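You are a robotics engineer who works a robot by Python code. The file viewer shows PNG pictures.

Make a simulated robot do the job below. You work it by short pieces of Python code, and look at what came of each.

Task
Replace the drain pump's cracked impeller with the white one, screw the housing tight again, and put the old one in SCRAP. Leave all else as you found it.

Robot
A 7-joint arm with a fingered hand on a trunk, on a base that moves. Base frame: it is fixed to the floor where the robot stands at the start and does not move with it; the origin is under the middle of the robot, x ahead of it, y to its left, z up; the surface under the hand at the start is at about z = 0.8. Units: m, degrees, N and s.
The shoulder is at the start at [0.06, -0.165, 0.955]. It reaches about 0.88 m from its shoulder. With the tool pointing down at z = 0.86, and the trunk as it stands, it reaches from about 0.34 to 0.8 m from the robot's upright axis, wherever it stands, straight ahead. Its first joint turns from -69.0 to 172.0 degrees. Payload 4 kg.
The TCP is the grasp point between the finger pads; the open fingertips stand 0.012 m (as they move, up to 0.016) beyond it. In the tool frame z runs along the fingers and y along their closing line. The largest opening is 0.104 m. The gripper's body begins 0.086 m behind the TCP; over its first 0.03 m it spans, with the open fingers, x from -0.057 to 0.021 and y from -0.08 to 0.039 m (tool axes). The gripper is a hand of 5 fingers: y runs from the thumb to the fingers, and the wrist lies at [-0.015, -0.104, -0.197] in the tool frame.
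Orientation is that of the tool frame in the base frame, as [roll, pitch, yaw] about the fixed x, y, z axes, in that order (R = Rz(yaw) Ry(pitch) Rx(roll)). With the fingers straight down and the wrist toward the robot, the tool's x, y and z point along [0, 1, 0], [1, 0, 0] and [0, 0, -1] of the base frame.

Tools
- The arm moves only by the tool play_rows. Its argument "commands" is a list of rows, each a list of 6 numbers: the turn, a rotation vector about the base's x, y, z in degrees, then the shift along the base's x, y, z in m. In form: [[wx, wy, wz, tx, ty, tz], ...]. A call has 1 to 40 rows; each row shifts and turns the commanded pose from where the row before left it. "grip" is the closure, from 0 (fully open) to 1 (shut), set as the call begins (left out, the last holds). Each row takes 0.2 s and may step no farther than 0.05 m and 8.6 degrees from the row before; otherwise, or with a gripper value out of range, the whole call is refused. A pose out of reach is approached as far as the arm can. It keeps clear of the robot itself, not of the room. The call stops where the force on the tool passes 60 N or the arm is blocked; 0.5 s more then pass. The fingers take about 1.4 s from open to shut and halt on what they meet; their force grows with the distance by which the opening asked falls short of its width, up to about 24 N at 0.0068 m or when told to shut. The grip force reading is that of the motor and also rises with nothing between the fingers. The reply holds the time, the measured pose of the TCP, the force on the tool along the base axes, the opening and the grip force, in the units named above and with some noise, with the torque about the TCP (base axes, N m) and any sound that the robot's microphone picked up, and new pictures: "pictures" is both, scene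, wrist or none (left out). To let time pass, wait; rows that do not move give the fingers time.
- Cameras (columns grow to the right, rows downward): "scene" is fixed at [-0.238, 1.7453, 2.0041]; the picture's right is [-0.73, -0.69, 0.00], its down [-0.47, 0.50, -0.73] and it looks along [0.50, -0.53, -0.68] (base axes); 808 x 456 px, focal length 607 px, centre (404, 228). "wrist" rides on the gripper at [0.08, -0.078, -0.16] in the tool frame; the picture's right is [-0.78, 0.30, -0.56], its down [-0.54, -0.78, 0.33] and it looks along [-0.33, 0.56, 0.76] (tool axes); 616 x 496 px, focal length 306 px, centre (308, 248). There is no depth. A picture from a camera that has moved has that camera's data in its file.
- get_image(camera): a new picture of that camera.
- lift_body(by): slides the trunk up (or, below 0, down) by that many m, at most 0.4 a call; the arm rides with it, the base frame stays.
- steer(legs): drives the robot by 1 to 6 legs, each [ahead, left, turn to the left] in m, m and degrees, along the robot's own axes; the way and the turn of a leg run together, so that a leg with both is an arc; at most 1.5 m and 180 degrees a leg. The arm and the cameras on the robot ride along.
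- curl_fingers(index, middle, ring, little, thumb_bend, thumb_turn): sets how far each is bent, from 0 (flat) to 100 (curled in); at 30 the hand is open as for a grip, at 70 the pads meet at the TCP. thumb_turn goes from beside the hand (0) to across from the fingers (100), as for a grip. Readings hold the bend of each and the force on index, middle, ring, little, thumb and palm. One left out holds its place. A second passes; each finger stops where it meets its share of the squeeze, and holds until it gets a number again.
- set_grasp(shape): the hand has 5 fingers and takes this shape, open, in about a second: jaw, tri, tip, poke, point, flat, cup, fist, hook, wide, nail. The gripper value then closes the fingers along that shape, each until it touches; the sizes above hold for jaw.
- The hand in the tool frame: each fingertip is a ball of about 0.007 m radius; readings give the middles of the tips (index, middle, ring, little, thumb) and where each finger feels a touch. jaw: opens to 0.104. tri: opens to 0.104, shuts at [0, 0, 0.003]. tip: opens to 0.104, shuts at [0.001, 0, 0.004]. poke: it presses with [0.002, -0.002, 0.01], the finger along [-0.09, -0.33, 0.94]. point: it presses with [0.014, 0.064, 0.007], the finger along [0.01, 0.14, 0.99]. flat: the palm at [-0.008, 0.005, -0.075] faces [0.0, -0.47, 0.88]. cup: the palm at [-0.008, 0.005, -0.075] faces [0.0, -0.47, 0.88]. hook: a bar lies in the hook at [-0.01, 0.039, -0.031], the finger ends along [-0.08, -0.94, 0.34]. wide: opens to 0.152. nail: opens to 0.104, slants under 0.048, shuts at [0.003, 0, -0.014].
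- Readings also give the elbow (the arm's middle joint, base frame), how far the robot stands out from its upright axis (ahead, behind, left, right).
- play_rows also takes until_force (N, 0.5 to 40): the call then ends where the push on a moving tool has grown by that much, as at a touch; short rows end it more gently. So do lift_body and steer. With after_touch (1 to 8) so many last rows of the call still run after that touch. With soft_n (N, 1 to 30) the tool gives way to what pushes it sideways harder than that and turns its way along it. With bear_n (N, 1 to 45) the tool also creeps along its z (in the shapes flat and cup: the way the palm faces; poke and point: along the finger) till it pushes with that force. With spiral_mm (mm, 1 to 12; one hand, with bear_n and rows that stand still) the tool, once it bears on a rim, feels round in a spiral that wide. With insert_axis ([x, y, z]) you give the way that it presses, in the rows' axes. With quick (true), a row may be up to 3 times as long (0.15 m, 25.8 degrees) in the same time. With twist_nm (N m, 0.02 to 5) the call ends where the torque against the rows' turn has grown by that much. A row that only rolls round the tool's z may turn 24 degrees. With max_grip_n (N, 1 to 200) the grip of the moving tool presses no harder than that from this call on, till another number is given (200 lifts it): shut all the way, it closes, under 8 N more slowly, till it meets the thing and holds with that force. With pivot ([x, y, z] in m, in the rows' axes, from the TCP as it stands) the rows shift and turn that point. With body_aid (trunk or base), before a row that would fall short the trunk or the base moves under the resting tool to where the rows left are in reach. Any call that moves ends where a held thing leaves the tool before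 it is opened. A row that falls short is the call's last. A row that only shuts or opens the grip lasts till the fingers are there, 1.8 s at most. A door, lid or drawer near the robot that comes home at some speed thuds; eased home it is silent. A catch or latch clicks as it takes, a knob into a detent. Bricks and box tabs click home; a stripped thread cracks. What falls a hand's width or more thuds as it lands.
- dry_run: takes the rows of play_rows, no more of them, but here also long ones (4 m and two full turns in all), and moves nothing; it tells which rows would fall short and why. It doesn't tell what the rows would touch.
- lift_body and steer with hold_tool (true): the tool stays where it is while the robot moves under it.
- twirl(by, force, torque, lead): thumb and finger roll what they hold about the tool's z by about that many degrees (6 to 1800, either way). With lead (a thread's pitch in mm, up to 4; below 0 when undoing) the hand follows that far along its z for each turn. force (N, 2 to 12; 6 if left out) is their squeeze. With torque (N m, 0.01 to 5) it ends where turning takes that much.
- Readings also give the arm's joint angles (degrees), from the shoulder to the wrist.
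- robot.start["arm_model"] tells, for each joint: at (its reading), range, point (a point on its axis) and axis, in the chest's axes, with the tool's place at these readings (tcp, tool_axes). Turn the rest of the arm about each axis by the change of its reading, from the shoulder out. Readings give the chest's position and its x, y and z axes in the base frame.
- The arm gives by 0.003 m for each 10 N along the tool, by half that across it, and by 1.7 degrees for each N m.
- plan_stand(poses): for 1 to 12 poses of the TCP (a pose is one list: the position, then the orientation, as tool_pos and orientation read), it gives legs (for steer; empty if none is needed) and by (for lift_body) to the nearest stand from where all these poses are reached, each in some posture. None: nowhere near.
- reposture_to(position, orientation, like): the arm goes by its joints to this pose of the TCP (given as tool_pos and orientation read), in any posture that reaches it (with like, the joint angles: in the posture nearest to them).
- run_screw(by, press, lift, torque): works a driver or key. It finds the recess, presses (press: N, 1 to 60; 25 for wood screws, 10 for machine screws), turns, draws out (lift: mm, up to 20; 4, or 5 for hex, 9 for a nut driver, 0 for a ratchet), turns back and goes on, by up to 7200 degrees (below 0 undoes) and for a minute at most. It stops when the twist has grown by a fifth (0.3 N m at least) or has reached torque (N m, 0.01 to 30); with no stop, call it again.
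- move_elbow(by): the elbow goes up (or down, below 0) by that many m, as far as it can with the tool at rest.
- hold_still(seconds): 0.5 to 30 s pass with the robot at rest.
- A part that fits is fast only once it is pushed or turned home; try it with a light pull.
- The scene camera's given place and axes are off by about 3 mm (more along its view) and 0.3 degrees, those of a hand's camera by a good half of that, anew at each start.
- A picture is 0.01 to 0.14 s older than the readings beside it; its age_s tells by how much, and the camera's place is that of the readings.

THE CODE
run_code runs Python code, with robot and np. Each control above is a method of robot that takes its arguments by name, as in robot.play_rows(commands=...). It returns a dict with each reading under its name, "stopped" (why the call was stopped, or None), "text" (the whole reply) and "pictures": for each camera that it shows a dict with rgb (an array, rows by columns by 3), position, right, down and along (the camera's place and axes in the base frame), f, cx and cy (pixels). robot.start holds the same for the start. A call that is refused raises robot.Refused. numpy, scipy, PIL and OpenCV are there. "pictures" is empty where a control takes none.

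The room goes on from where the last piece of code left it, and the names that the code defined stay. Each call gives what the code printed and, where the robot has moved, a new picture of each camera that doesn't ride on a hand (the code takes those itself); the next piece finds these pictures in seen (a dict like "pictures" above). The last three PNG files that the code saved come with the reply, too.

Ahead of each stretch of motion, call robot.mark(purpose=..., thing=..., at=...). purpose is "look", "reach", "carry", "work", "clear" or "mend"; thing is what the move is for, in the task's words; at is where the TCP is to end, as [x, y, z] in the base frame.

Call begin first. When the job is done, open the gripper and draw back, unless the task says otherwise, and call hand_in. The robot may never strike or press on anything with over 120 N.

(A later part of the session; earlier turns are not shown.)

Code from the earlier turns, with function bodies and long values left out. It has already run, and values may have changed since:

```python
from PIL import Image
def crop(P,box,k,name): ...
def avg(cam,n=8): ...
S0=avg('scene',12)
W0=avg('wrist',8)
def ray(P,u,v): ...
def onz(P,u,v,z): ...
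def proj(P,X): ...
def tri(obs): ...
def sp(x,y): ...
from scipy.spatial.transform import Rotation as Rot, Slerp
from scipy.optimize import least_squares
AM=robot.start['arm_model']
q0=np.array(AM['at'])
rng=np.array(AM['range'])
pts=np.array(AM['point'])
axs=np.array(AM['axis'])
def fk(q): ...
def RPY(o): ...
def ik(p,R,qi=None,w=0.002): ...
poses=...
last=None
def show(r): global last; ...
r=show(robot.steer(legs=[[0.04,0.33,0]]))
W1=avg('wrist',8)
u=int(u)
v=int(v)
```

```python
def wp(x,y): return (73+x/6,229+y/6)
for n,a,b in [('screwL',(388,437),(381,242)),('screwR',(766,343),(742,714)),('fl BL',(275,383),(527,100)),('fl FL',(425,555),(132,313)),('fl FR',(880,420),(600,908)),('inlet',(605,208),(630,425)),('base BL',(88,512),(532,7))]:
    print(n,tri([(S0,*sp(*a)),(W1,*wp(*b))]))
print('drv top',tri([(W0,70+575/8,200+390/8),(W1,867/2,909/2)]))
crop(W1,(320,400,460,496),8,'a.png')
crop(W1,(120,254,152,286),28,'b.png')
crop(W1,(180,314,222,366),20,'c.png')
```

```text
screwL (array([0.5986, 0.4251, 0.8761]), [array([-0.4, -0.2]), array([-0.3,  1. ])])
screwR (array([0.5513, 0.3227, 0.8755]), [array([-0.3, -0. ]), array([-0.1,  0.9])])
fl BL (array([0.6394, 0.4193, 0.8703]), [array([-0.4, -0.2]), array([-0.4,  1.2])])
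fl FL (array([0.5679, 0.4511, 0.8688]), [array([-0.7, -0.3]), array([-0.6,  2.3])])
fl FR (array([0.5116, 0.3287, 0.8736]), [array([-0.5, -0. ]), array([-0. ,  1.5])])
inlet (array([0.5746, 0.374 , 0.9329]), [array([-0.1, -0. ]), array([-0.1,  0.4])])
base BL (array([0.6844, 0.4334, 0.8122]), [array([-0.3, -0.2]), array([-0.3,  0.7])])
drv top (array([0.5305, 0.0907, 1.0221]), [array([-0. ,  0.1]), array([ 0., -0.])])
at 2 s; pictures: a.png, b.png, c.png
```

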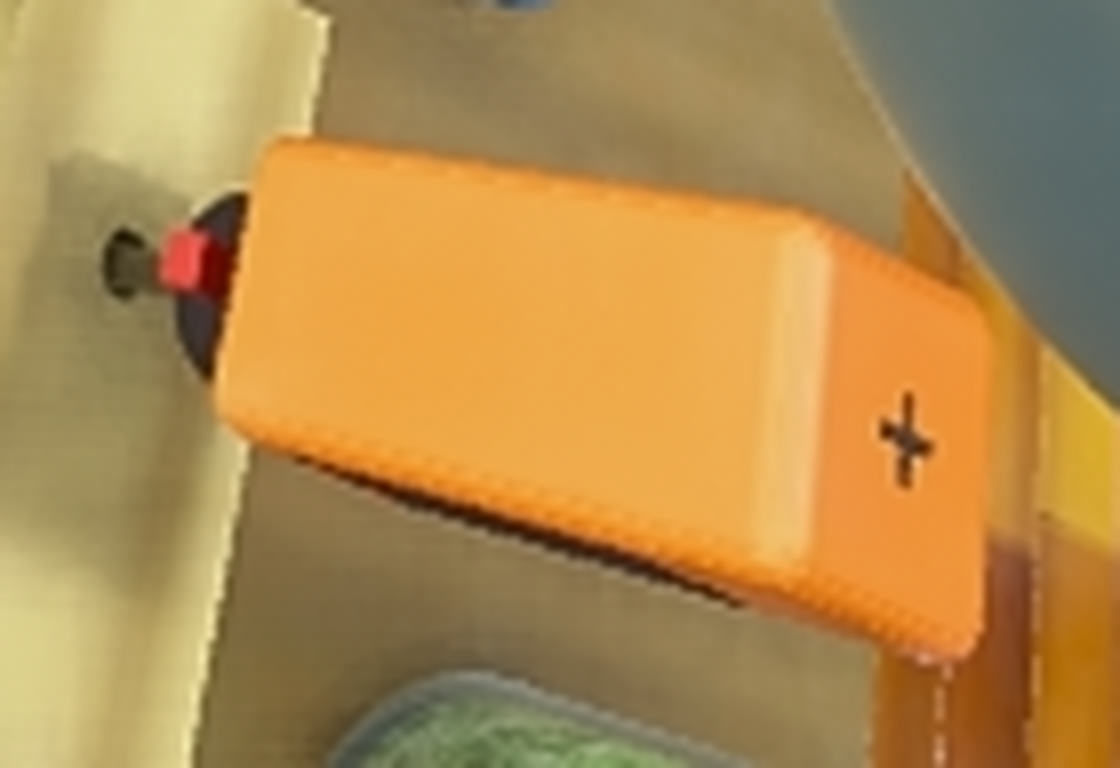

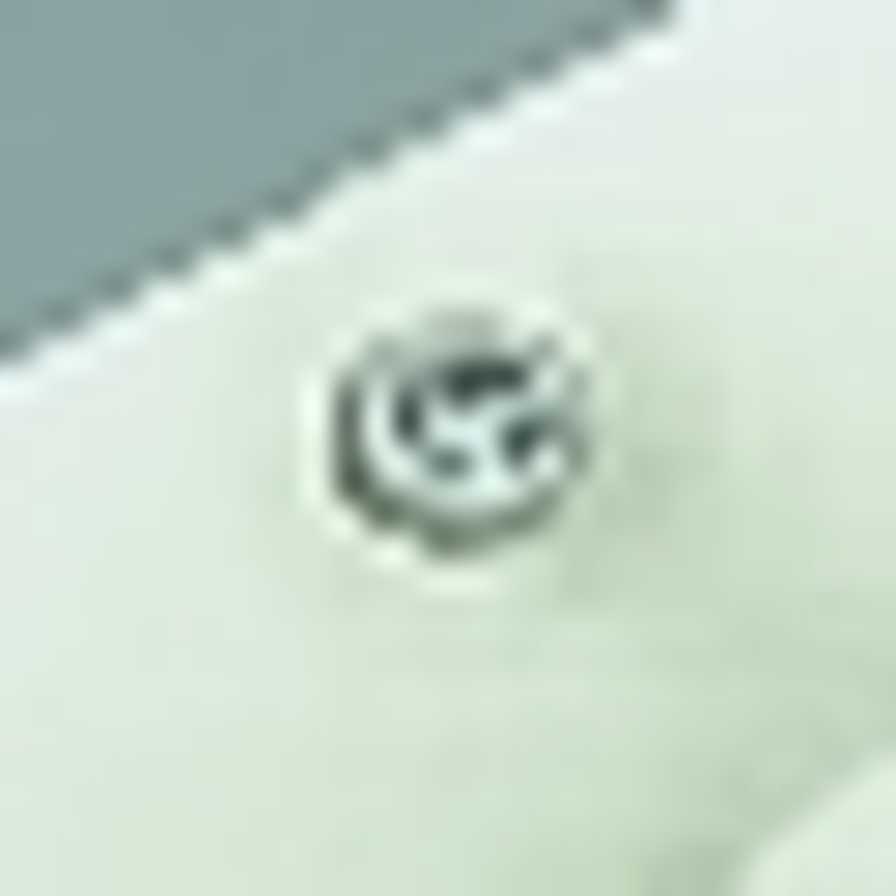

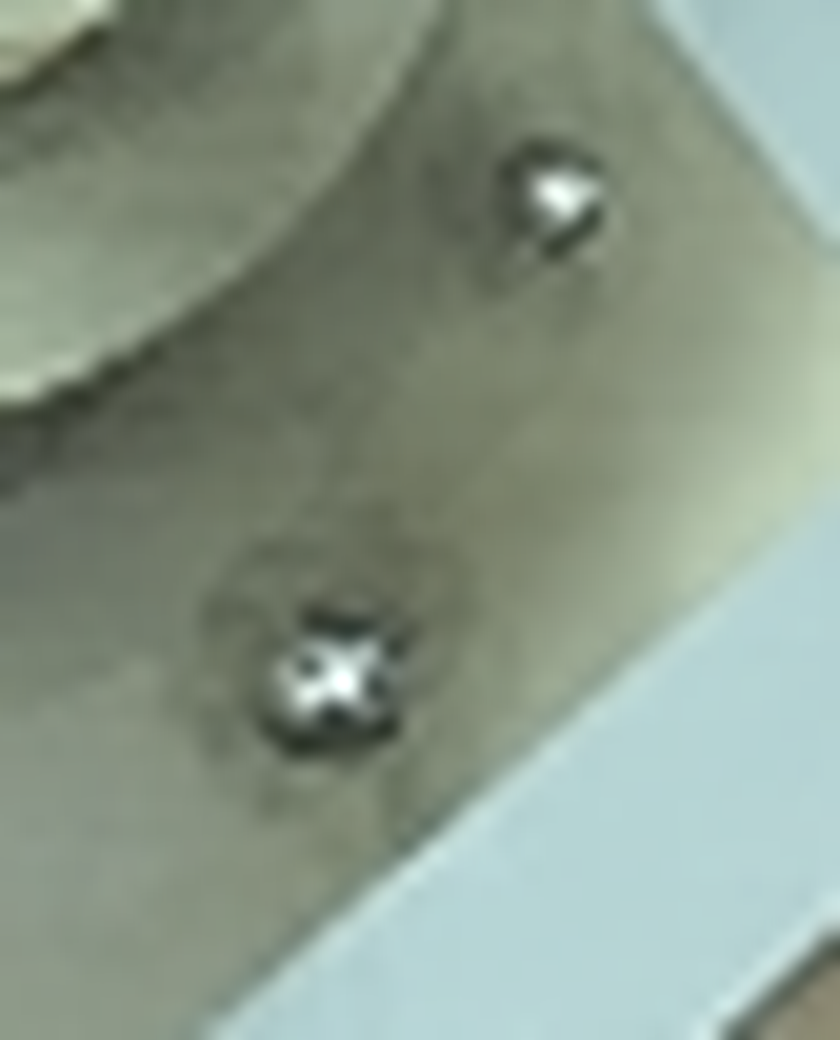

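```python
def w0(x,y): return (70+x/8,200+y/8)
def w1(x,y): return (320+x/8,400+y/8)
def s0(x,y): return (550+x/10,70+y/10)
for p in [(500,128),(875,365),(625,680),(205,460),(330,290),(690,228),(770,535),(410,575)]: print(p,onz(W0,*w0(*p),1.018))
print('red end',tri([(W1,*w1(180,262)),(S0,*s0(252,473))]))
print('hole',tri([(W1,*w1(125,265)),(S0,*s0(263,547))]))
print('hole z.86',onz(W1,*w1(125,265),0.86))
def onx(P,u,v,x):
    d=ray(P,u,v); return P['position']+d*(x-P['position'][0])/d[0]
def ony(P,u,v,y):
    d=ray(P,u,v); return P['position']+d*(y-P['position'][1])/d[1]
print('red',onx(W1,*w1(180,262),0.5305), 'green',onx(W0,*w0(668,797),0.5305))
print('body bottom',ony(W1,*w1(265,145),0.109),ony(W1,*w1(218,410),0.109))
print('pad',[onx(W0,*w0(*p),0.5115) for p in [(260,600),(522,733),(455,850),(232,745)]])
print('blk',[onz(W0,*p,0.86) for p in [(122/2,886/2),(350/2,541/2),(0,851/2)]], onz(W1,722/2,805/2,0.86))
print('blk',tri([(W0,350/2,541/2),(W1,722/2,805/2)]))
print('jar cap',tri([(W1,660/2,252/2),(S0,466,76)]))
```

```text
(500, 128) [0.5505 0.1098 1.018 ]
(875, 365) [0.549 0.071 1.018]
(625, 680) [0.5111 0.0733 1.018 ]
(205, 460) [0.5112 0.1105 1.018 ]
(330, 290) [0.5292 0.1117 1.018 ]
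(690, 228) [0.5515 0.0917 1.018 ]
(770, 535) [0.529  0.0701 1.018 ]
(410, 575) [0.5106 0.0925 1.018 ]
red end (array([0.5301, 0.1091, 0.9005]), [array([0.2, 0.4]), array([-0.1,  0.1])])
hole (array([0.5308, 0.0879, 0.8609]), [array([0.4, 0.8]), array([-0.3,  0.1])])
hole z.86 [0.5316 0.088  0.86  ]
red [0.5305 0.1088 0.8997] green [0.5305 0.0616 0.9112]
body bottom [0.5491 0.109  0.9145] [0.512  0.109  0.9157]
pad [array([0.5115, 0.1045, 0.9841]), array([0.5115, 0.0786, 0.9839]), array([0.5115, 0.0786, 0.9218]), array([0.5115, 0.1048, 0.9204])]
blk [array([0.3945, 0.0583, 0.86  ]), array([0.5866, 0.0578, 0.86  ]), array([0.3937, 0.1076, 0.86  ])] [0.5847 0.0529 0.86  ]
blk (array([0.5838, 0.0581, 0.8662]), [array([-0.3,  0.4]), array([ 0.2, -0.3])])
jar cap (array([0.8217, 0.3353, 1.0318]), [array([ 0.3, -0.3]), array([0. , 0.2])])
at 2 s; pictures: none, as the robot has not moved
```

```python
def cur():
    return np.array(last['tool_pos'],float),RPY(last['orientation'])
def down(yaw): return RPY([180,0,yaw])
def mkrows(wps,R1=None,v=0.16,acc=0.35,rad=0.03,wmax=35,rot_span=(0,1),p0=None,R0=None):
    p,R=cur()
    if p0 is not None: p=np.array(p0,float)
    if R0 is not None: R=R0
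    P=[p]+[np.array(w,float) for w in wps]
    pl=[P[0]]
    for i in range(1,len(P)-1):
        a=P[i-1]-P[i];b=P[i+1]-P[i];la=np.linalg.norm(a);lb=np.linalg.norm(b)
        r=min(rad,la*0.5,lb*0.5)
        A=P[i]+a/la*r;B=P[i]+b/lb*r
        for t in np.linspace(0,1,12): pl.append((1-t)**2*A+2*t*(1-t)*P[i]+t*t*B)
    pl.append(P[-1]);pl=np.array(pl)
    s=np.r_[0,np.cumsum(np.linalg.norm(np.diff(pl,axis=0),axis=1))];L=max(s[-1],1e-9)
    rv=np.zeros(3) if R1 is None else (R1*R.inv()).as_rotvec()
    ang=np.degrees(np.linalg.norm(rv))
    T=L/v+v/acc if L>v*v/acc else 2*np.sqrt(L/acc)
    T=max(T,ang/wmax/(rot_span[1]-rot_span[0])*1.3)
    n=max(1,int(np.ceil(T/0.2)))
    while True:
        t=np.linspace(0,1,n+1); ta=min(0.5,(v/acc)/(n*0.2)); ta=max(ta,1e-3)
        f=np.where(t<ta,t*t/(2*ta),np.where(t>1-ta,1-ta-(1-t)**2/(2*ta),t-ta/2))/(1-ta)
        X=np.stack([np.interp(f*L,s,pl[:,k]) for k in range(3)],1)
        g=np.clip((f-rot_span[0])/(rot_span[1]-rot_span[0]),0,1)
        rows=np.c_[np.diff(g)[:,None]*np.degrees(rv)[None],np.diff(X,axis=0)]
        if np.linalg.norm(rows[:,:3],axis=1).max()<8.4 and np.linalg.norm(rows[:,3:],axis=1).max()<0.049: break
        n+=1
    return rows.tolist()
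def go(wps,R1=None,v=0.16,acc=0.35,rad=0.03,rot_span=(0,1),**kw):
    rows=mkrows(wps,R1,v,acc,rad,rot_span=rot_span)
    assert len(rows)<=40,len(rows)
    return show(robot.play_rows(commands=rows,**kw))
def dry(wps,R1=None,**kw):
    print(robot.dry_run(commands=mkrows(wps,R1,**kw))['text'])
DRV=np.array([0.5305,0.0905])
robot.mark(purpose='reach',thing='electric screwdriver',at=[0.5305,0.092,0.970])
show(robot.lift_body(by=0.13,hold_tool=True))
dry([[0.5305,0.092,1.075],[0.5305,0.092,0.97]],down(89))
```

```text
time_s: 4.9 | stopped: None | tool_pos: [0.5618, 0.3249, 1.0959] | orientation: [-179.9, -0.2, 90.0] | contact_force: [-0.2, 0.1, -0.2] | torque: [0.02, 0.0, 0.02] | grip_width: 0.1035 | grasp_force: 0.1 | finger forces: [0.0, 0.0, 0.1, 0.1, 0.0, 0.0] | joint angles: [104.6, 28.4, -69.8, 104.3, -107.2, 103.1, -109.5]
every row is in reach
fingertips at the last pose, as now bent (base frame): [[0.587, 0.097, 0.967], [0.588, 0.08, 0.967], [0.588, 0.063, 0.971], [0.585, 0.048, 0.99], [0.47, 0.093, 0.968]]
at 5 s; pictures: scene
```

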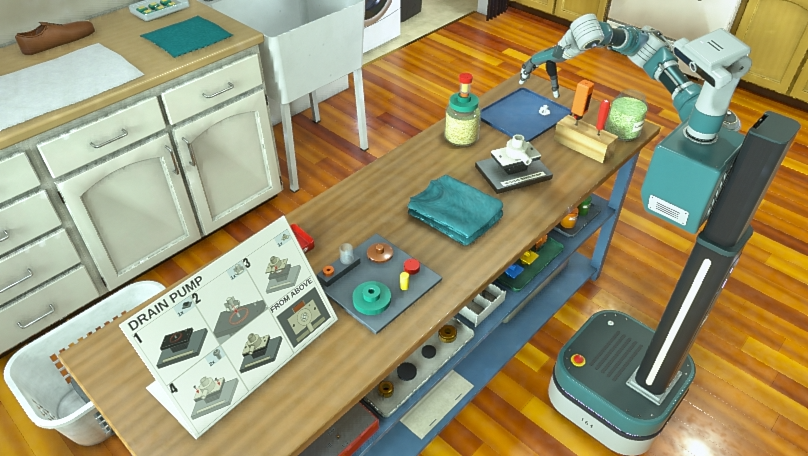

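```python
go([[0.5305,0.092,1.07],[0.5305,0.092,1.04]],down(89),grip=0.38,v=0.2)
print(last['fingertips'])
W2=avg('wrist',6)
crop(W2,(0,0,616,496),2,'w.png')
print(proj(W2,[0.5305,0.0907,1.0221])*2)
```

```text
time_s: 7.7 | stopped: None | tool_pos: [0.53, 0.0935, 1.0413] | orientation: [179.8, 0.2, 89.1] | contact_force: [-0.2, 0.0, 0.0] | torque: [-0.03, 0.0, -0.01] | grip_width: 0.0653 | grasp_force: 0.0 | finger forces: [0.0, 0.1, 0.0, 0.1, 0.1, 0.0] | joint angles: [96.2, 69.1, -67.5, 119.8, -103.1, 89.9, -130.8]
  >> joints allow a turn about the tool's z of: [320.0, -30.0]
[[0.0059, 0.0387, 0.0039], [-0.0114, 0.0407, 0.0045], [-0.027, 0.0397, 0.0003], [-0.0427, 0.042, -0.0121], [0.0003, -0.0407, 0.0031]]
[579.3158 620.5928]
at 8 s; pictures: scene, w.png
```

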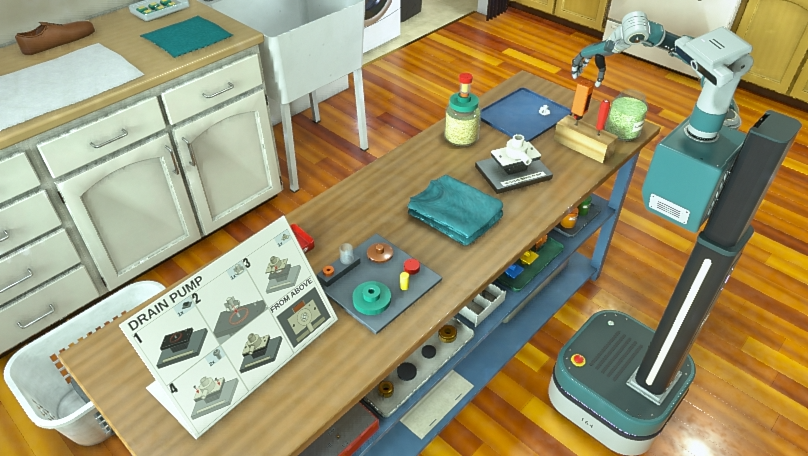

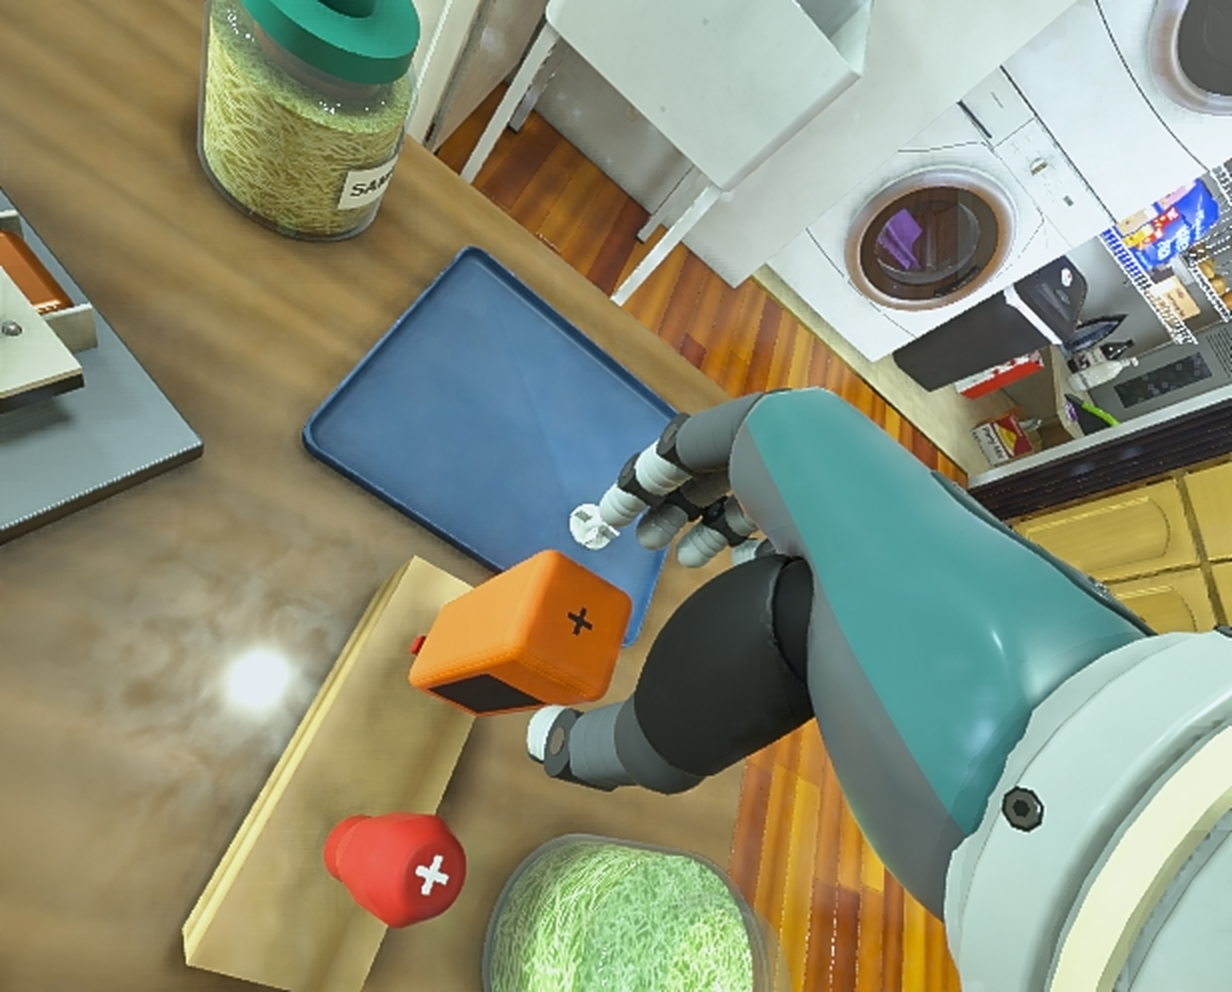

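```python
go([[0.5305,0.0915,0.970]],down(89),v=0.08,until_force=None) if False else go([[0.5305,0.0915,0.970]],down(89),v=0.08)
show(robot.play_rows(commands=[[0]*6],grip=1.0))
print(last['text'])
W3=avg('wrist',6); PG=cur()
crop(W3,(150,200,450,450),4,'w.png')
```

```text
time_s: 9.4 | stopped: None | tool_pos: [0.5287, 0.0918, 0.97] | orientation: [-179.7, -0.3, 89.1] | contact_force: [0.0, 0.3, 0.8] | torque: [0.01, -0.02, 0.0] | grip_width: 0.0653 | grasp_force: 0.1 | finger forces: [0.1, 0.0, 0.1, 0.0, 0.1, 0.0] | joint angles: [87.4, 73.1, -71.0, 124.2, -110.1, 80.9, -128.3]
  >> joints allow a turn about the tool's z of: [320.0, -30.0]
time_s: 11.4 | stopped: None | tool_pos: [0.5287, 0.0918, 0.9702] | orientation: [-179.8, -0.3, 89.1] | contact_force: [0.2, -0.1, 0.2] | torque: [0.01, -0.03, -0.01] | grip_width: 0.0325 | grasp_force: 23.8 | finger forces: [13.7, 7.6, 0.0, 0.1, 21.0, 0.0] | joint angles: [87.4, 73.2, -71.0, 124.3, -110.1, 80.9, -128.2]
  >> mean force: [0.24, -0.15, -0.01]
  >> touch: [[0.0061, 0.0193, 0.0041], [-0.0118, 0.0208, 0.0044], -, -, [0.0006, -0.0221, 0.003]]
  >> joints allow a turn about the tool's z of: [320.0, -30.0]
time_s: 11.4
tool_pos: [0.5287, 0.0918, 0.9702]
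orientation: [-179.8, -0.3, 89.1]
contact_force: [0.2, -0.1, 0.2]
mean force: [0.24, -0.15, -0.01]
torque: [0.01, -0.03, -0.01]
grip_width: 0.0325
grasp_force: 23.8
shape: jaw
bend: [56.0, 56.0, 62.0, 62.0, 55.0, 100.0]
finger forces: [13.7, 7.6, 0.0, 0.1, 21.0, 0.0]
fingertips: [[0.0066, 0.0243, 0.0039], [-0.011, 0.0258, 0.0039], [-0.0274, 0.0179, -0.0001], [-0.0428, 0.0188, -0.012], [0.0002, -0.0255, 0.0031]]
touch: [[0.0061, 0.0193, 0.0041], [-0.0118, 0.0208, 0.0044], -, -, [0.0006, -0.0221, 0.003]]
joint angles: [87.4, 73.2, -71.0, 124.3, -110.1, 80.9, -128.2]
elbow: [0.2157, -0.1505, 1.0866]
joints allow a turn about the tool's z of: [320.0, -30.0]
trunk travel left (down, up): [-0.58, 0.33]
robot x, y, heading: [0.0418, 0.3342, -0.1]
stands out: [0.551, 0.24, 0.24, 0.56]
chest position: [0.0431, 0.3288, 1.087]
chest axes: [[1.0, 0.0001, -0.0019], [-0.0001, 1.0, 0.0033], [0.0019, -0.0033, 1.0]]
at 11 s; pictures: scene, w.png
```

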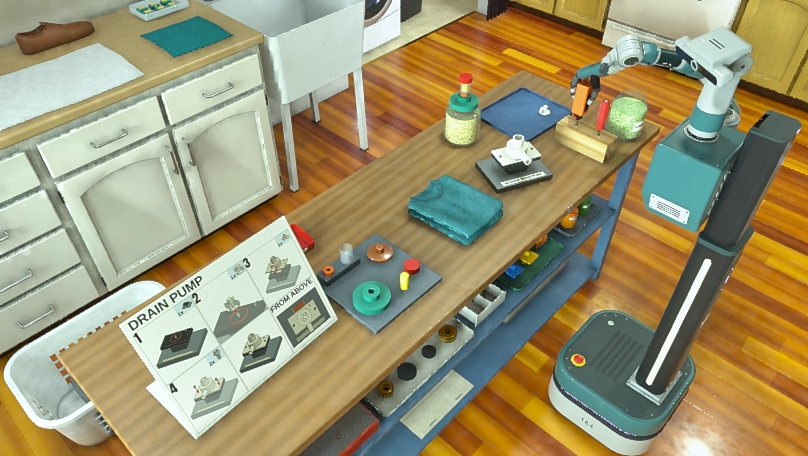

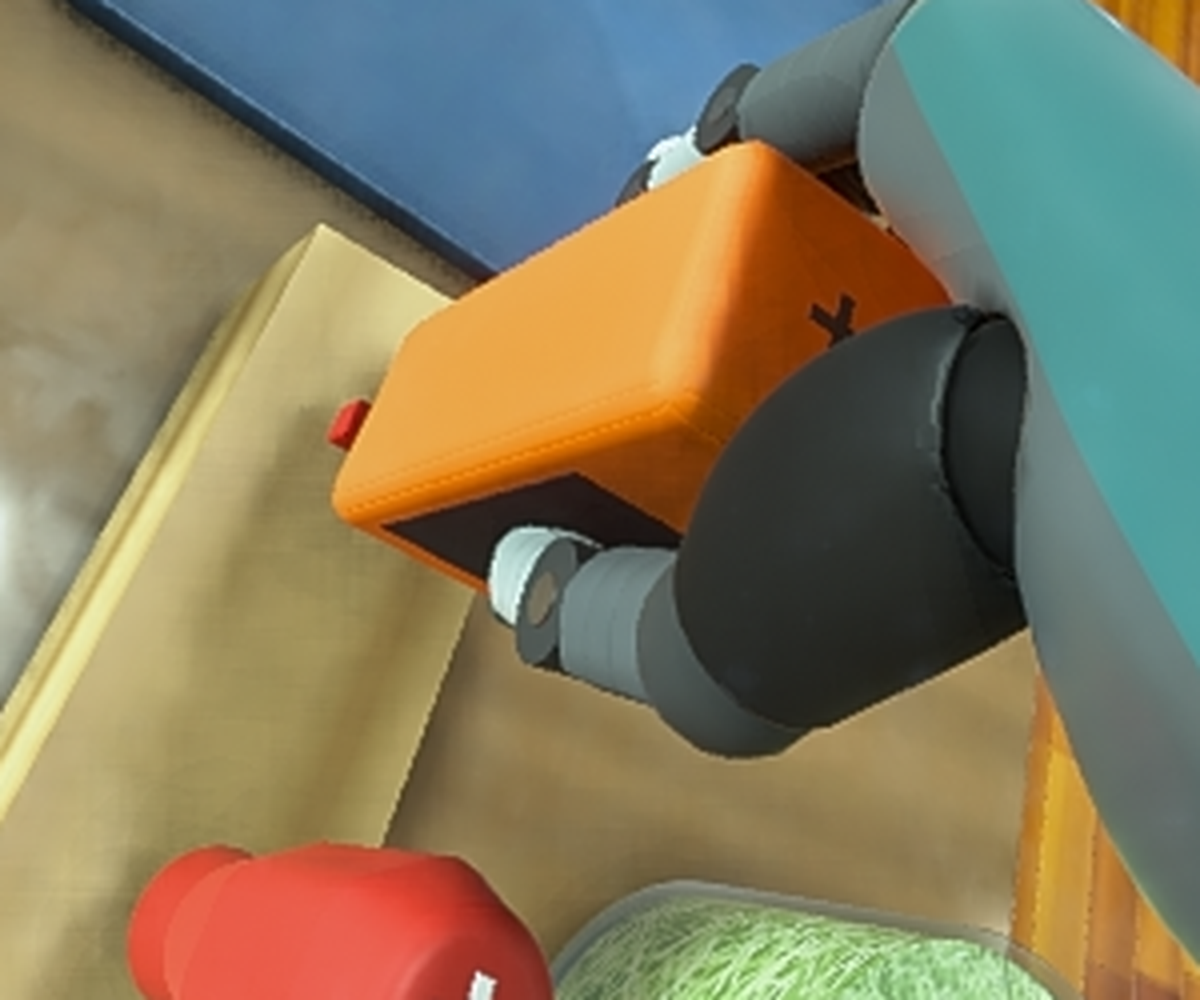

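```python
SR=np.array([0.5513,0.3227,0.8755]); SL=np.array([0.5986,0.4251,0.8761])
robot.mark(purpose='carry',thing='electric screwdriver to the right housing screw',at=[0.551,0.3227,1.06])
p,R=cur()
go([[p[0],p[1],1.05]],v=0.08)
go([[p[0],p[1],1.085],[0.551,0.30,1.085],[0.551,0.3227,1.068]],down(89),v=0.18)
W4=avg('wrist',8); S4=avg('scene',8); P4=cur()
crop(W4,(150,220,330,400),6,'w.png')
crop(S4,(490,70,580,180),9,'a.png')
```

```text
time_s: 13.3 | stopped: None | tool_pos: [0.5289, 0.09, 1.0498] | orientation: [-179.6, -0.3, 89.1] | contact_force: [-0.6, 1.2, -3.2] | torque: [0.04, 0.01, -0.03] | grip_width: 0.0319 | grasp_force: 23.7 | finger forces: [13.2, 7.6, 0.0, 0.0, 20.8, 0.0] | joint angles: [95.5, 68.7, -65.1, 118.4, -102.1, 91.5, -132.0]
  >> touch: [[0.0064, 0.0196, 0.0042], [-0.011, 0.0196, 0.0039], -, -, [-0.0003, -0.022, 0.0033]]
  >> joints allow a turn about the tool's z of: [320.0, -30.0]
time_s: 15.7 | stopped: None | tool_pos: [0.5518, 0.3224, 1.0675] | orientation: [-179.8, 0.1, 89.0] | contact_force: [0.2, 0.5, -4.3] | torque: [-0.04, -0.02, 0.0] | grip_width: 0.0317 | grasp_force: 24.1 | finger forces: [14.4, 7.7, 0.0, 0.0, 22.2, 0.0] | joint angles: [103.0, 30.1, -72.3, 109.4, -108.4, 101.9, -105.1]
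  >> touch: [[0.0066, 0.0214, 0.004], [-0.0113, 0.0212, 0.0034], -, -, [0.0015, -0.0207, 0.0025]]
  >> joints allow a turn about the tool's z of: [130.0, -50.0]
at 16 s; pictures: scene, w.png, a.png
```

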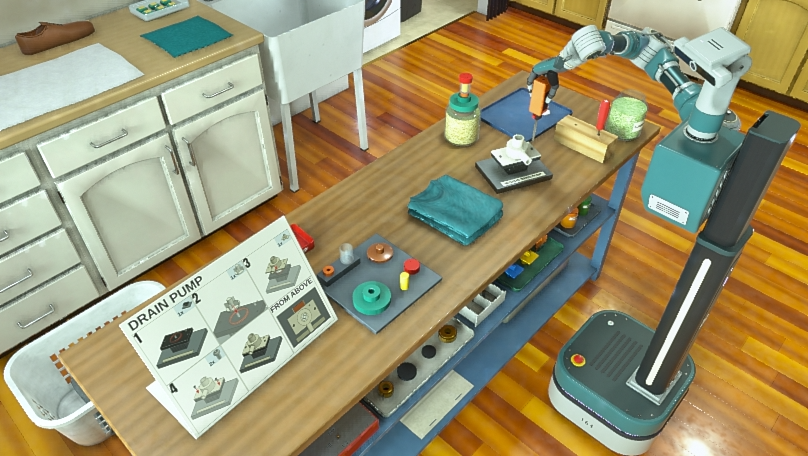

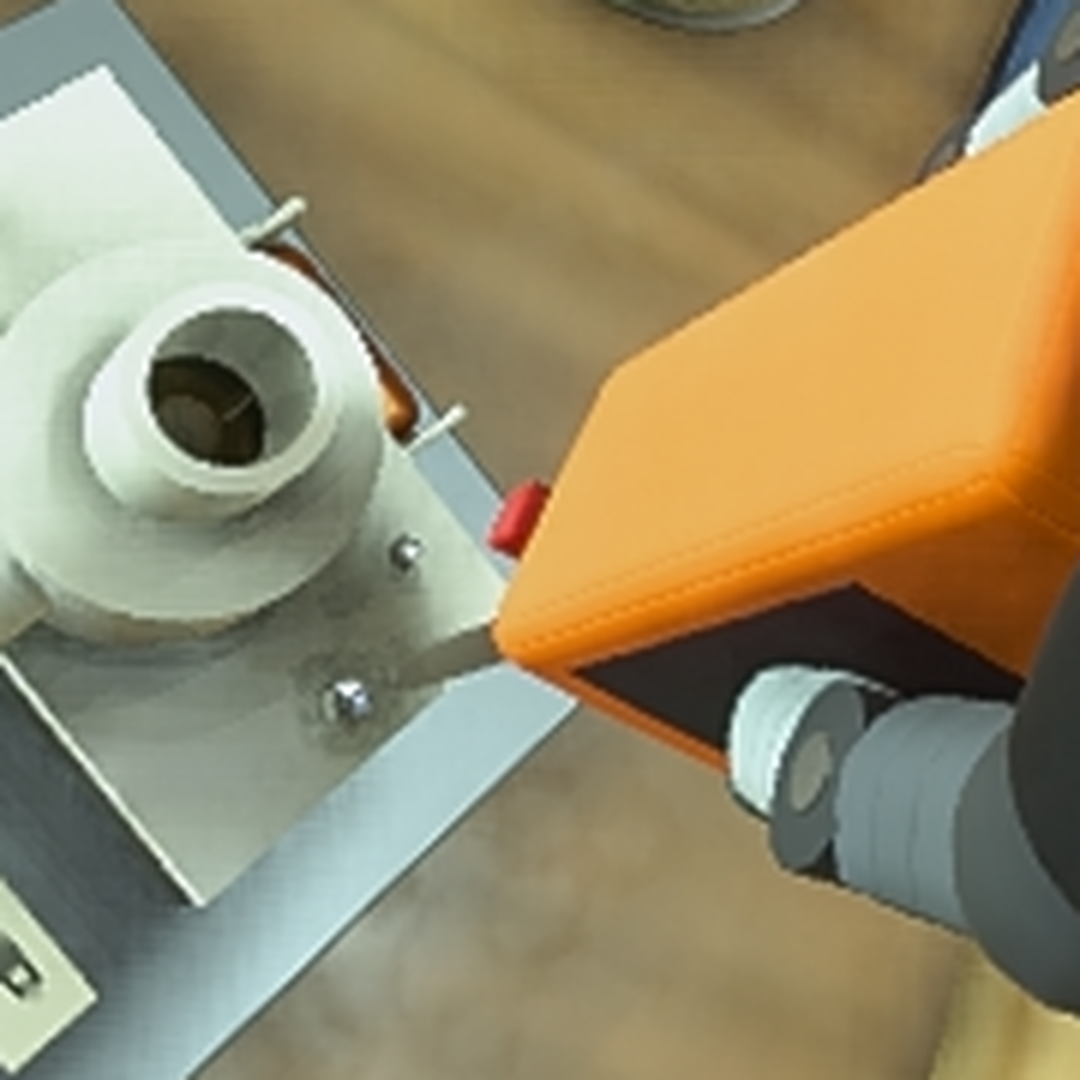

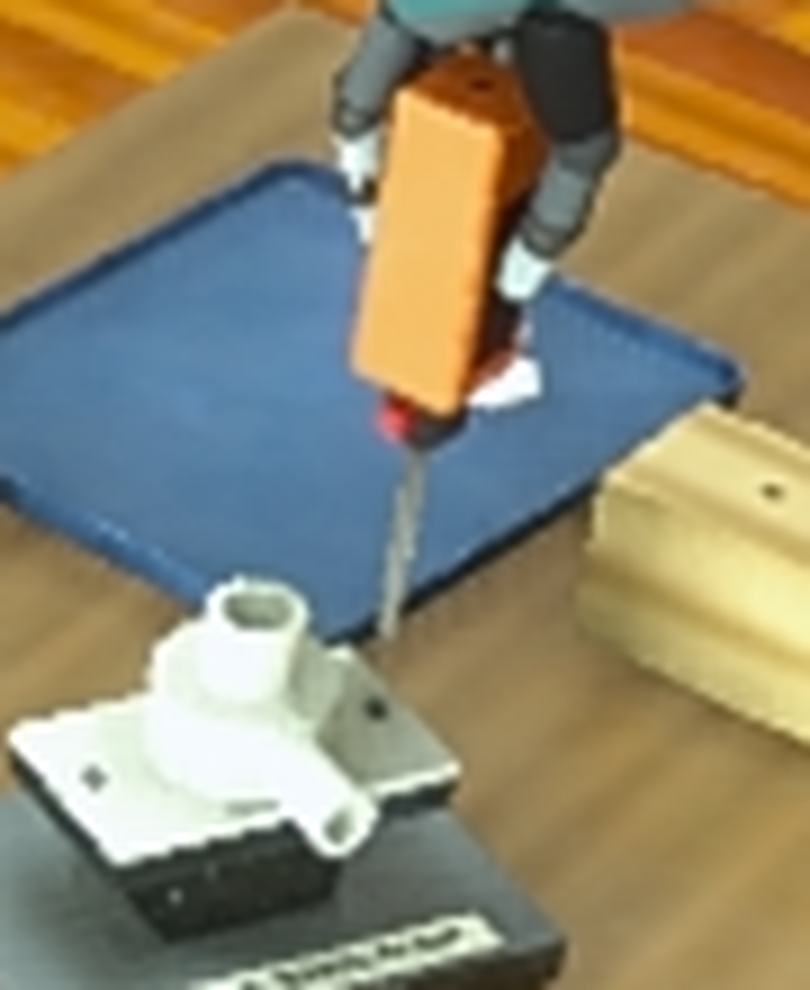

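```python
from PIL import ImageDraw, ImageOps
def zoom(P,c,h,k,name,marks=(),stretch=False):
    u,v=int(round(c[0])),int(round(c[1])); box=(u-h,v-h,u+h,v+h)
    im=Image.fromarray(P['rgb']).crop(box).resize((2*h*k,2*h*k),Image.BICUBIC)
    if stretch: im=ImageOps.autocontrast(im,cutoff=1,preserve_tone=True)
    d=ImageDraw.Draw(im)
    for m in marks:
        x,y=(proj(P,m)-box[:2])*k; d.ellipse((x-3,y-3,x+3,y+3),fill=(255,0,255))
    im.save(name); print(name,'origin',box[:2],'k',k)
    return lambda x,y:(P,box[0]+x/k,box[1]+y/k)
def intool(X,P=None):
    p,R=P if P is not None else cur(); return R.inv().apply(np.asarray(X)-p)
def fromtool(t,P=None):
    p,R=P if P is not None else cur(); return p+R.apply(t)
za=zoom(W4,(218,332),20,24,'a.png',stretch=True)
zb=zoom(S4,(533,140),20,24,'b.png',stretch=True)
def w4(x,y): return (W4,150+x/6,220+y/6)
X,e=tri([w4(395,678),(S4,490+386/9,70+640/9)]);print(X,e,intool(X))
print(tri([w4(348,700),(W1,*wp(742,714)),(S4,490+376/9,70+709/9)]))
print(tri([w4(405,553),(W1,*wp(807,569)),(W2,11/2,328/2)]))
```

```text
a.png origin (198, 312) k 24
b.png origin (513, 120) k 24
[0.5516 0.3238 0.9046] [array([-0.1,  1. ]), array([-0.4, -0.1])] [0.0017 0.0003 0.1629]
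(array([0.5518, 0.3227, 0.8747]), [array([-0.1,  0.8]), array([-0. ,  0.5]), array([-0.5, -0.1])])
(array([0.5817, 0.3256, 0.8767]), [array([ 0.7, -0.5]), array([-0.2, -0.2]), array([-1. ,  0.8])])
at 16 s; pictures: a.png, b.png
```

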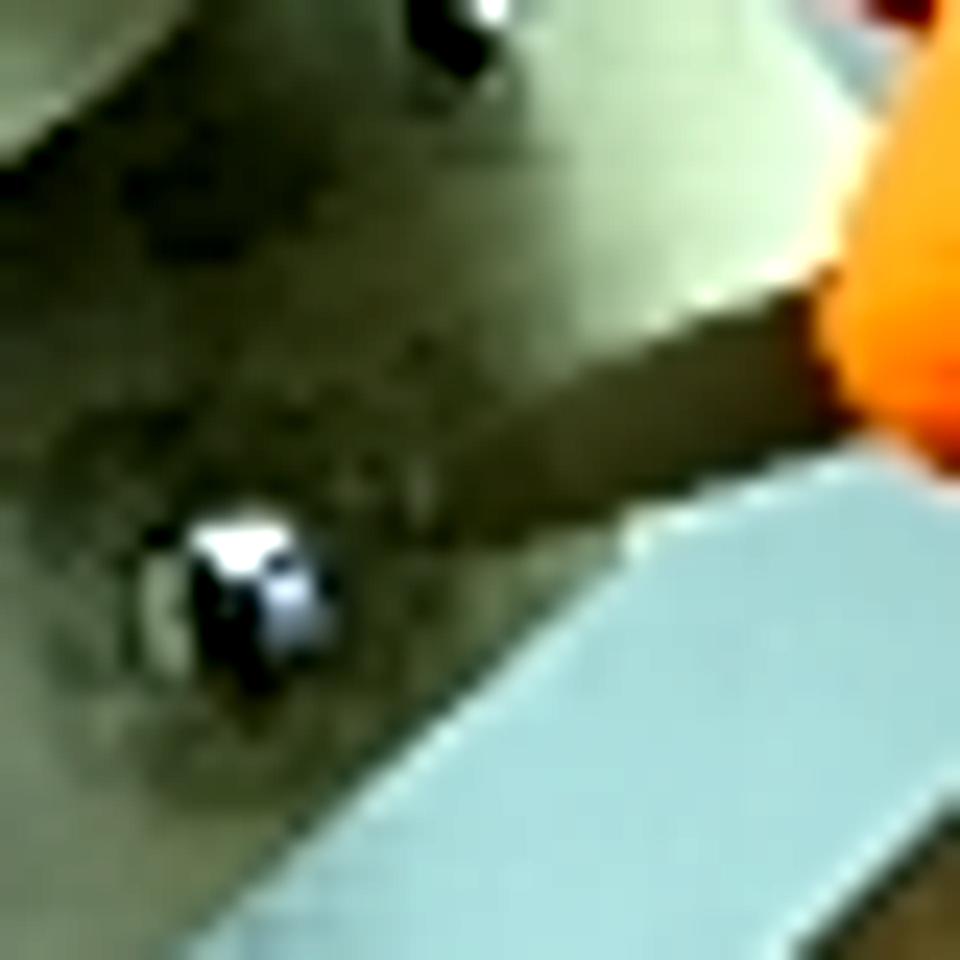

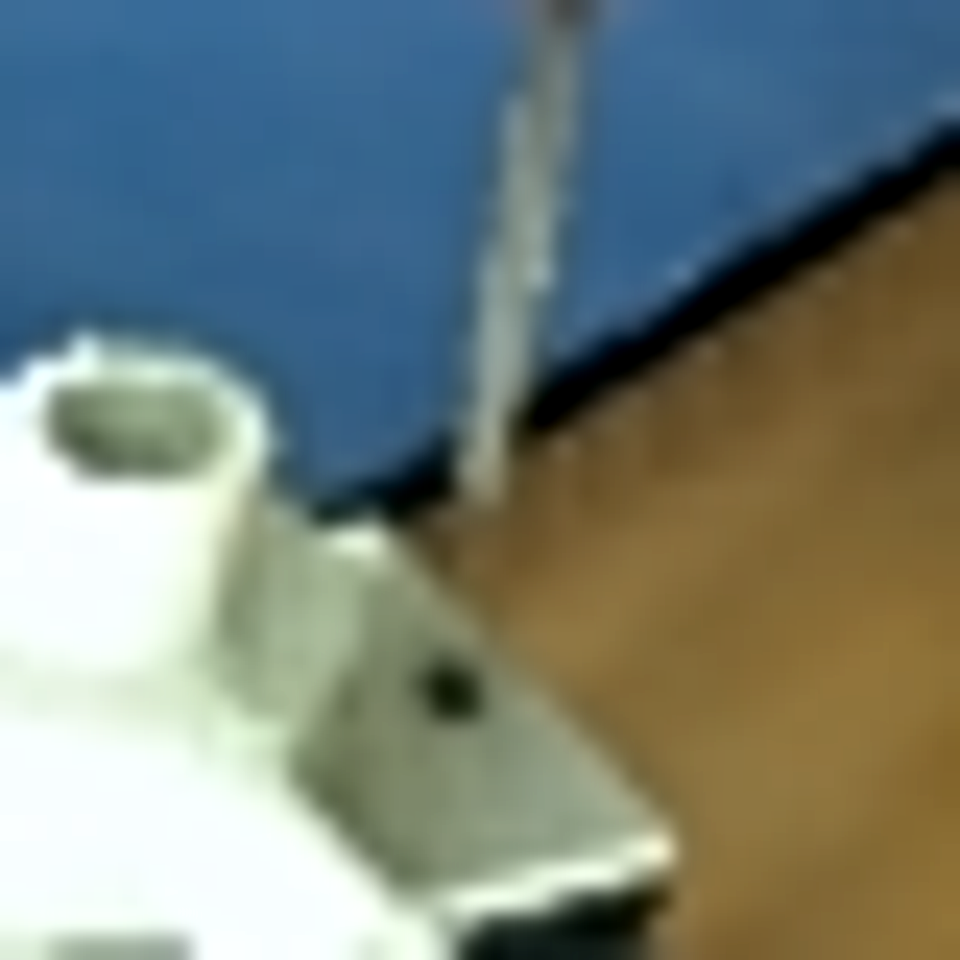

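```python
TIP=np.array([0.0015,0.0003,0.164])
def tip_to(X,R1,via=(),**kw):
    return go([np.array(w)-R1.apply(TIP) for w in list(via)+[X]],R1,**kw)
SR=np.array([0.5516,0.3227,0.8752])
robot.mark(purpose='reach',thing='right housing screw',at=[0.551,0.322,1.047])
tip_to(SR+[0,0,0.008],down(89),v=0.05)
W5=avg('wrist',8); S5=avg('scene',8); P5=cur(); print(fromtool(TIP))
za=zoom(W5,proj(W5,SR)+[5,-2],20,24,'a.png',stretch=True)
zb=zoom(S5,(533,143),16,30,'b.png',stretch=True)
```

```text
time_s: 16.8 | stopped: None | tool_pos: [0.5521, 0.3223, 1.0486] | orientation: [179.5, 0.0, 88.9] | contact_force: [0.7, 0.4, -2.5] | torque: [0.02, -0.02, 0.0] | grip_width: 0.0317 | grasp_force: 24.2 | finger forces: [14.4, 7.6, 0.0, 0.1, 22.1, 0.1] | joint angles: [101.1, 31.1, -73.6, 111.7, -110.7, 100.4, -103.7]
  >> touch: [[0.0068, 0.0211, 0.0042], [-0.0113, 0.0208, 0.0041], -, -, [0.0012, -0.0215, 0.0032]]
  >> joints allow a turn about the tool's z of: [310.0, -50.0]
[0.5539 0.3238 0.8846]
a.png origin (196, 316) k 24
b.png origin (517, 127) k 30
at 17 s; pictures: scene, a.png, b.png
```

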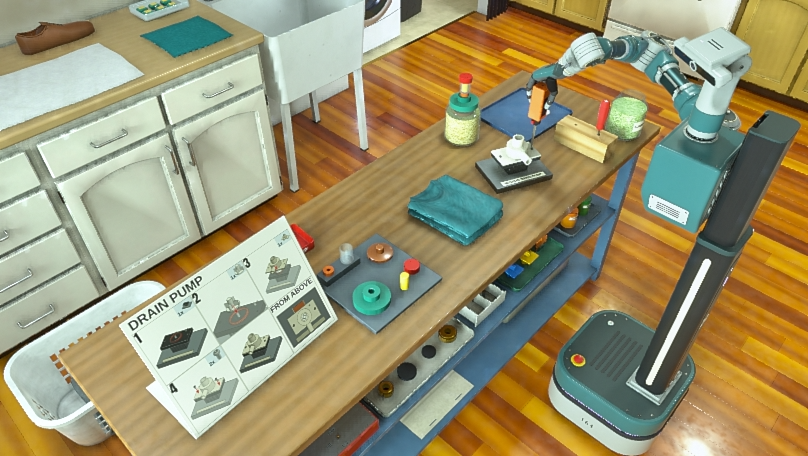

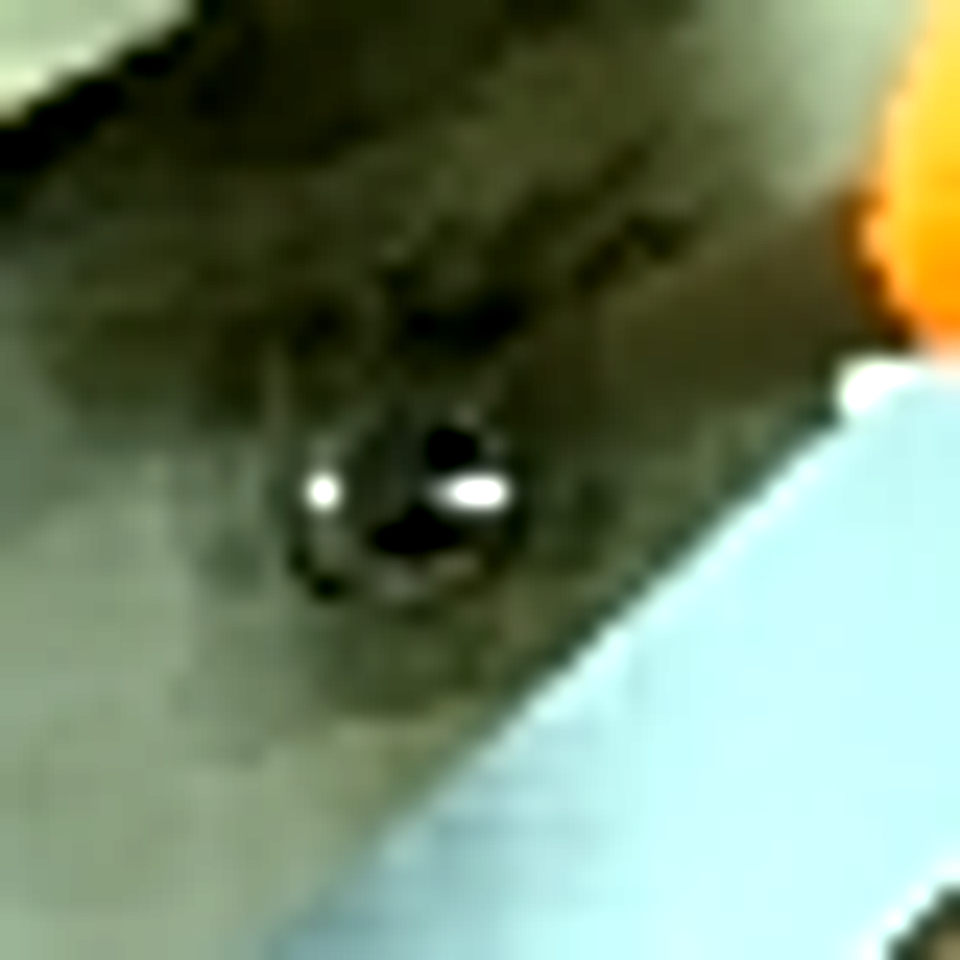

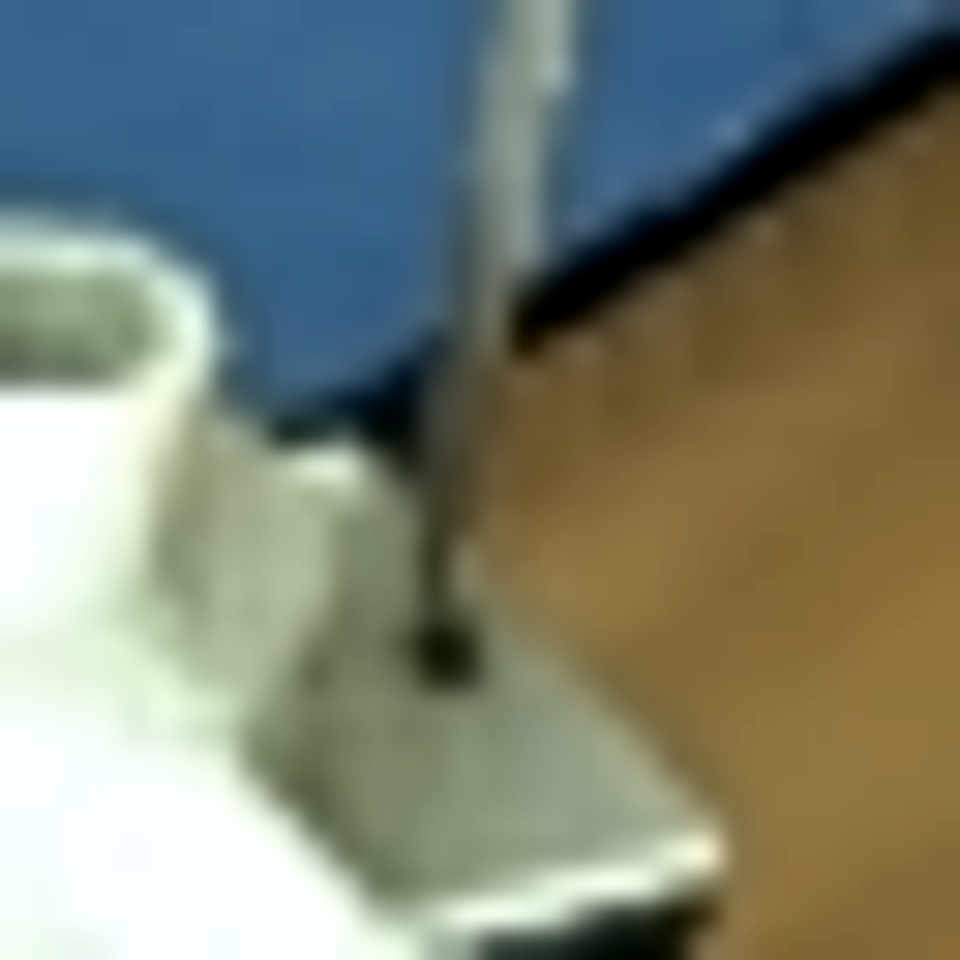

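```python
def nudge(d,n=1,**kw):
    d=np.asarray(d,float)/n
    return show(robot.play_rows(commands=[[0,0,0,*d]]*n,**kw))
nudge(SR+[0,0,0.008]-fromtool(TIP))
print(fromtool(TIP))
W5=avg('wrist',8); S5=avg('scene',8); P5=cur()
za=zoom(W5,proj(W5,SR)+[5,-2],20,24,'a.png',stretch=True)
zb=zoom(S5,(533,143),16,30,'b.png',stretch=True)
```

```text
time_s: 17.4 | stopped: None | tool_pos: [0.5497, 0.3205, 1.0464] | orientation: [179.3, -0.1, 89.0] | contact_force: [0.2, -0.4, 0.0] | torque: [-0.04, -0.12, 0.0] | grip_width: 0.0317 | grasp_force: 24.0 | finger forces: [14.7, 8.2, 0.1, 0.0, 22.2, 0.0] | joint angles: [101.0, 31.3, -73.5, 112.5, -110.7, 100.6, -103.3]
  >> touch: [[0.0068, 0.0203, 0.0036], [-0.0108, 0.0207, 0.0038], -, -, [0.001, -0.0206, 0.0028]]
  >> joints allow a turn about the tool's z of: [310.0, -60.0]
[0.552  0.3222 0.8824]
a.png origin (197, 315) k 24
b.png origin (517, 127) k 30
at 17 s; pictures: scene, a.png, b.png
```

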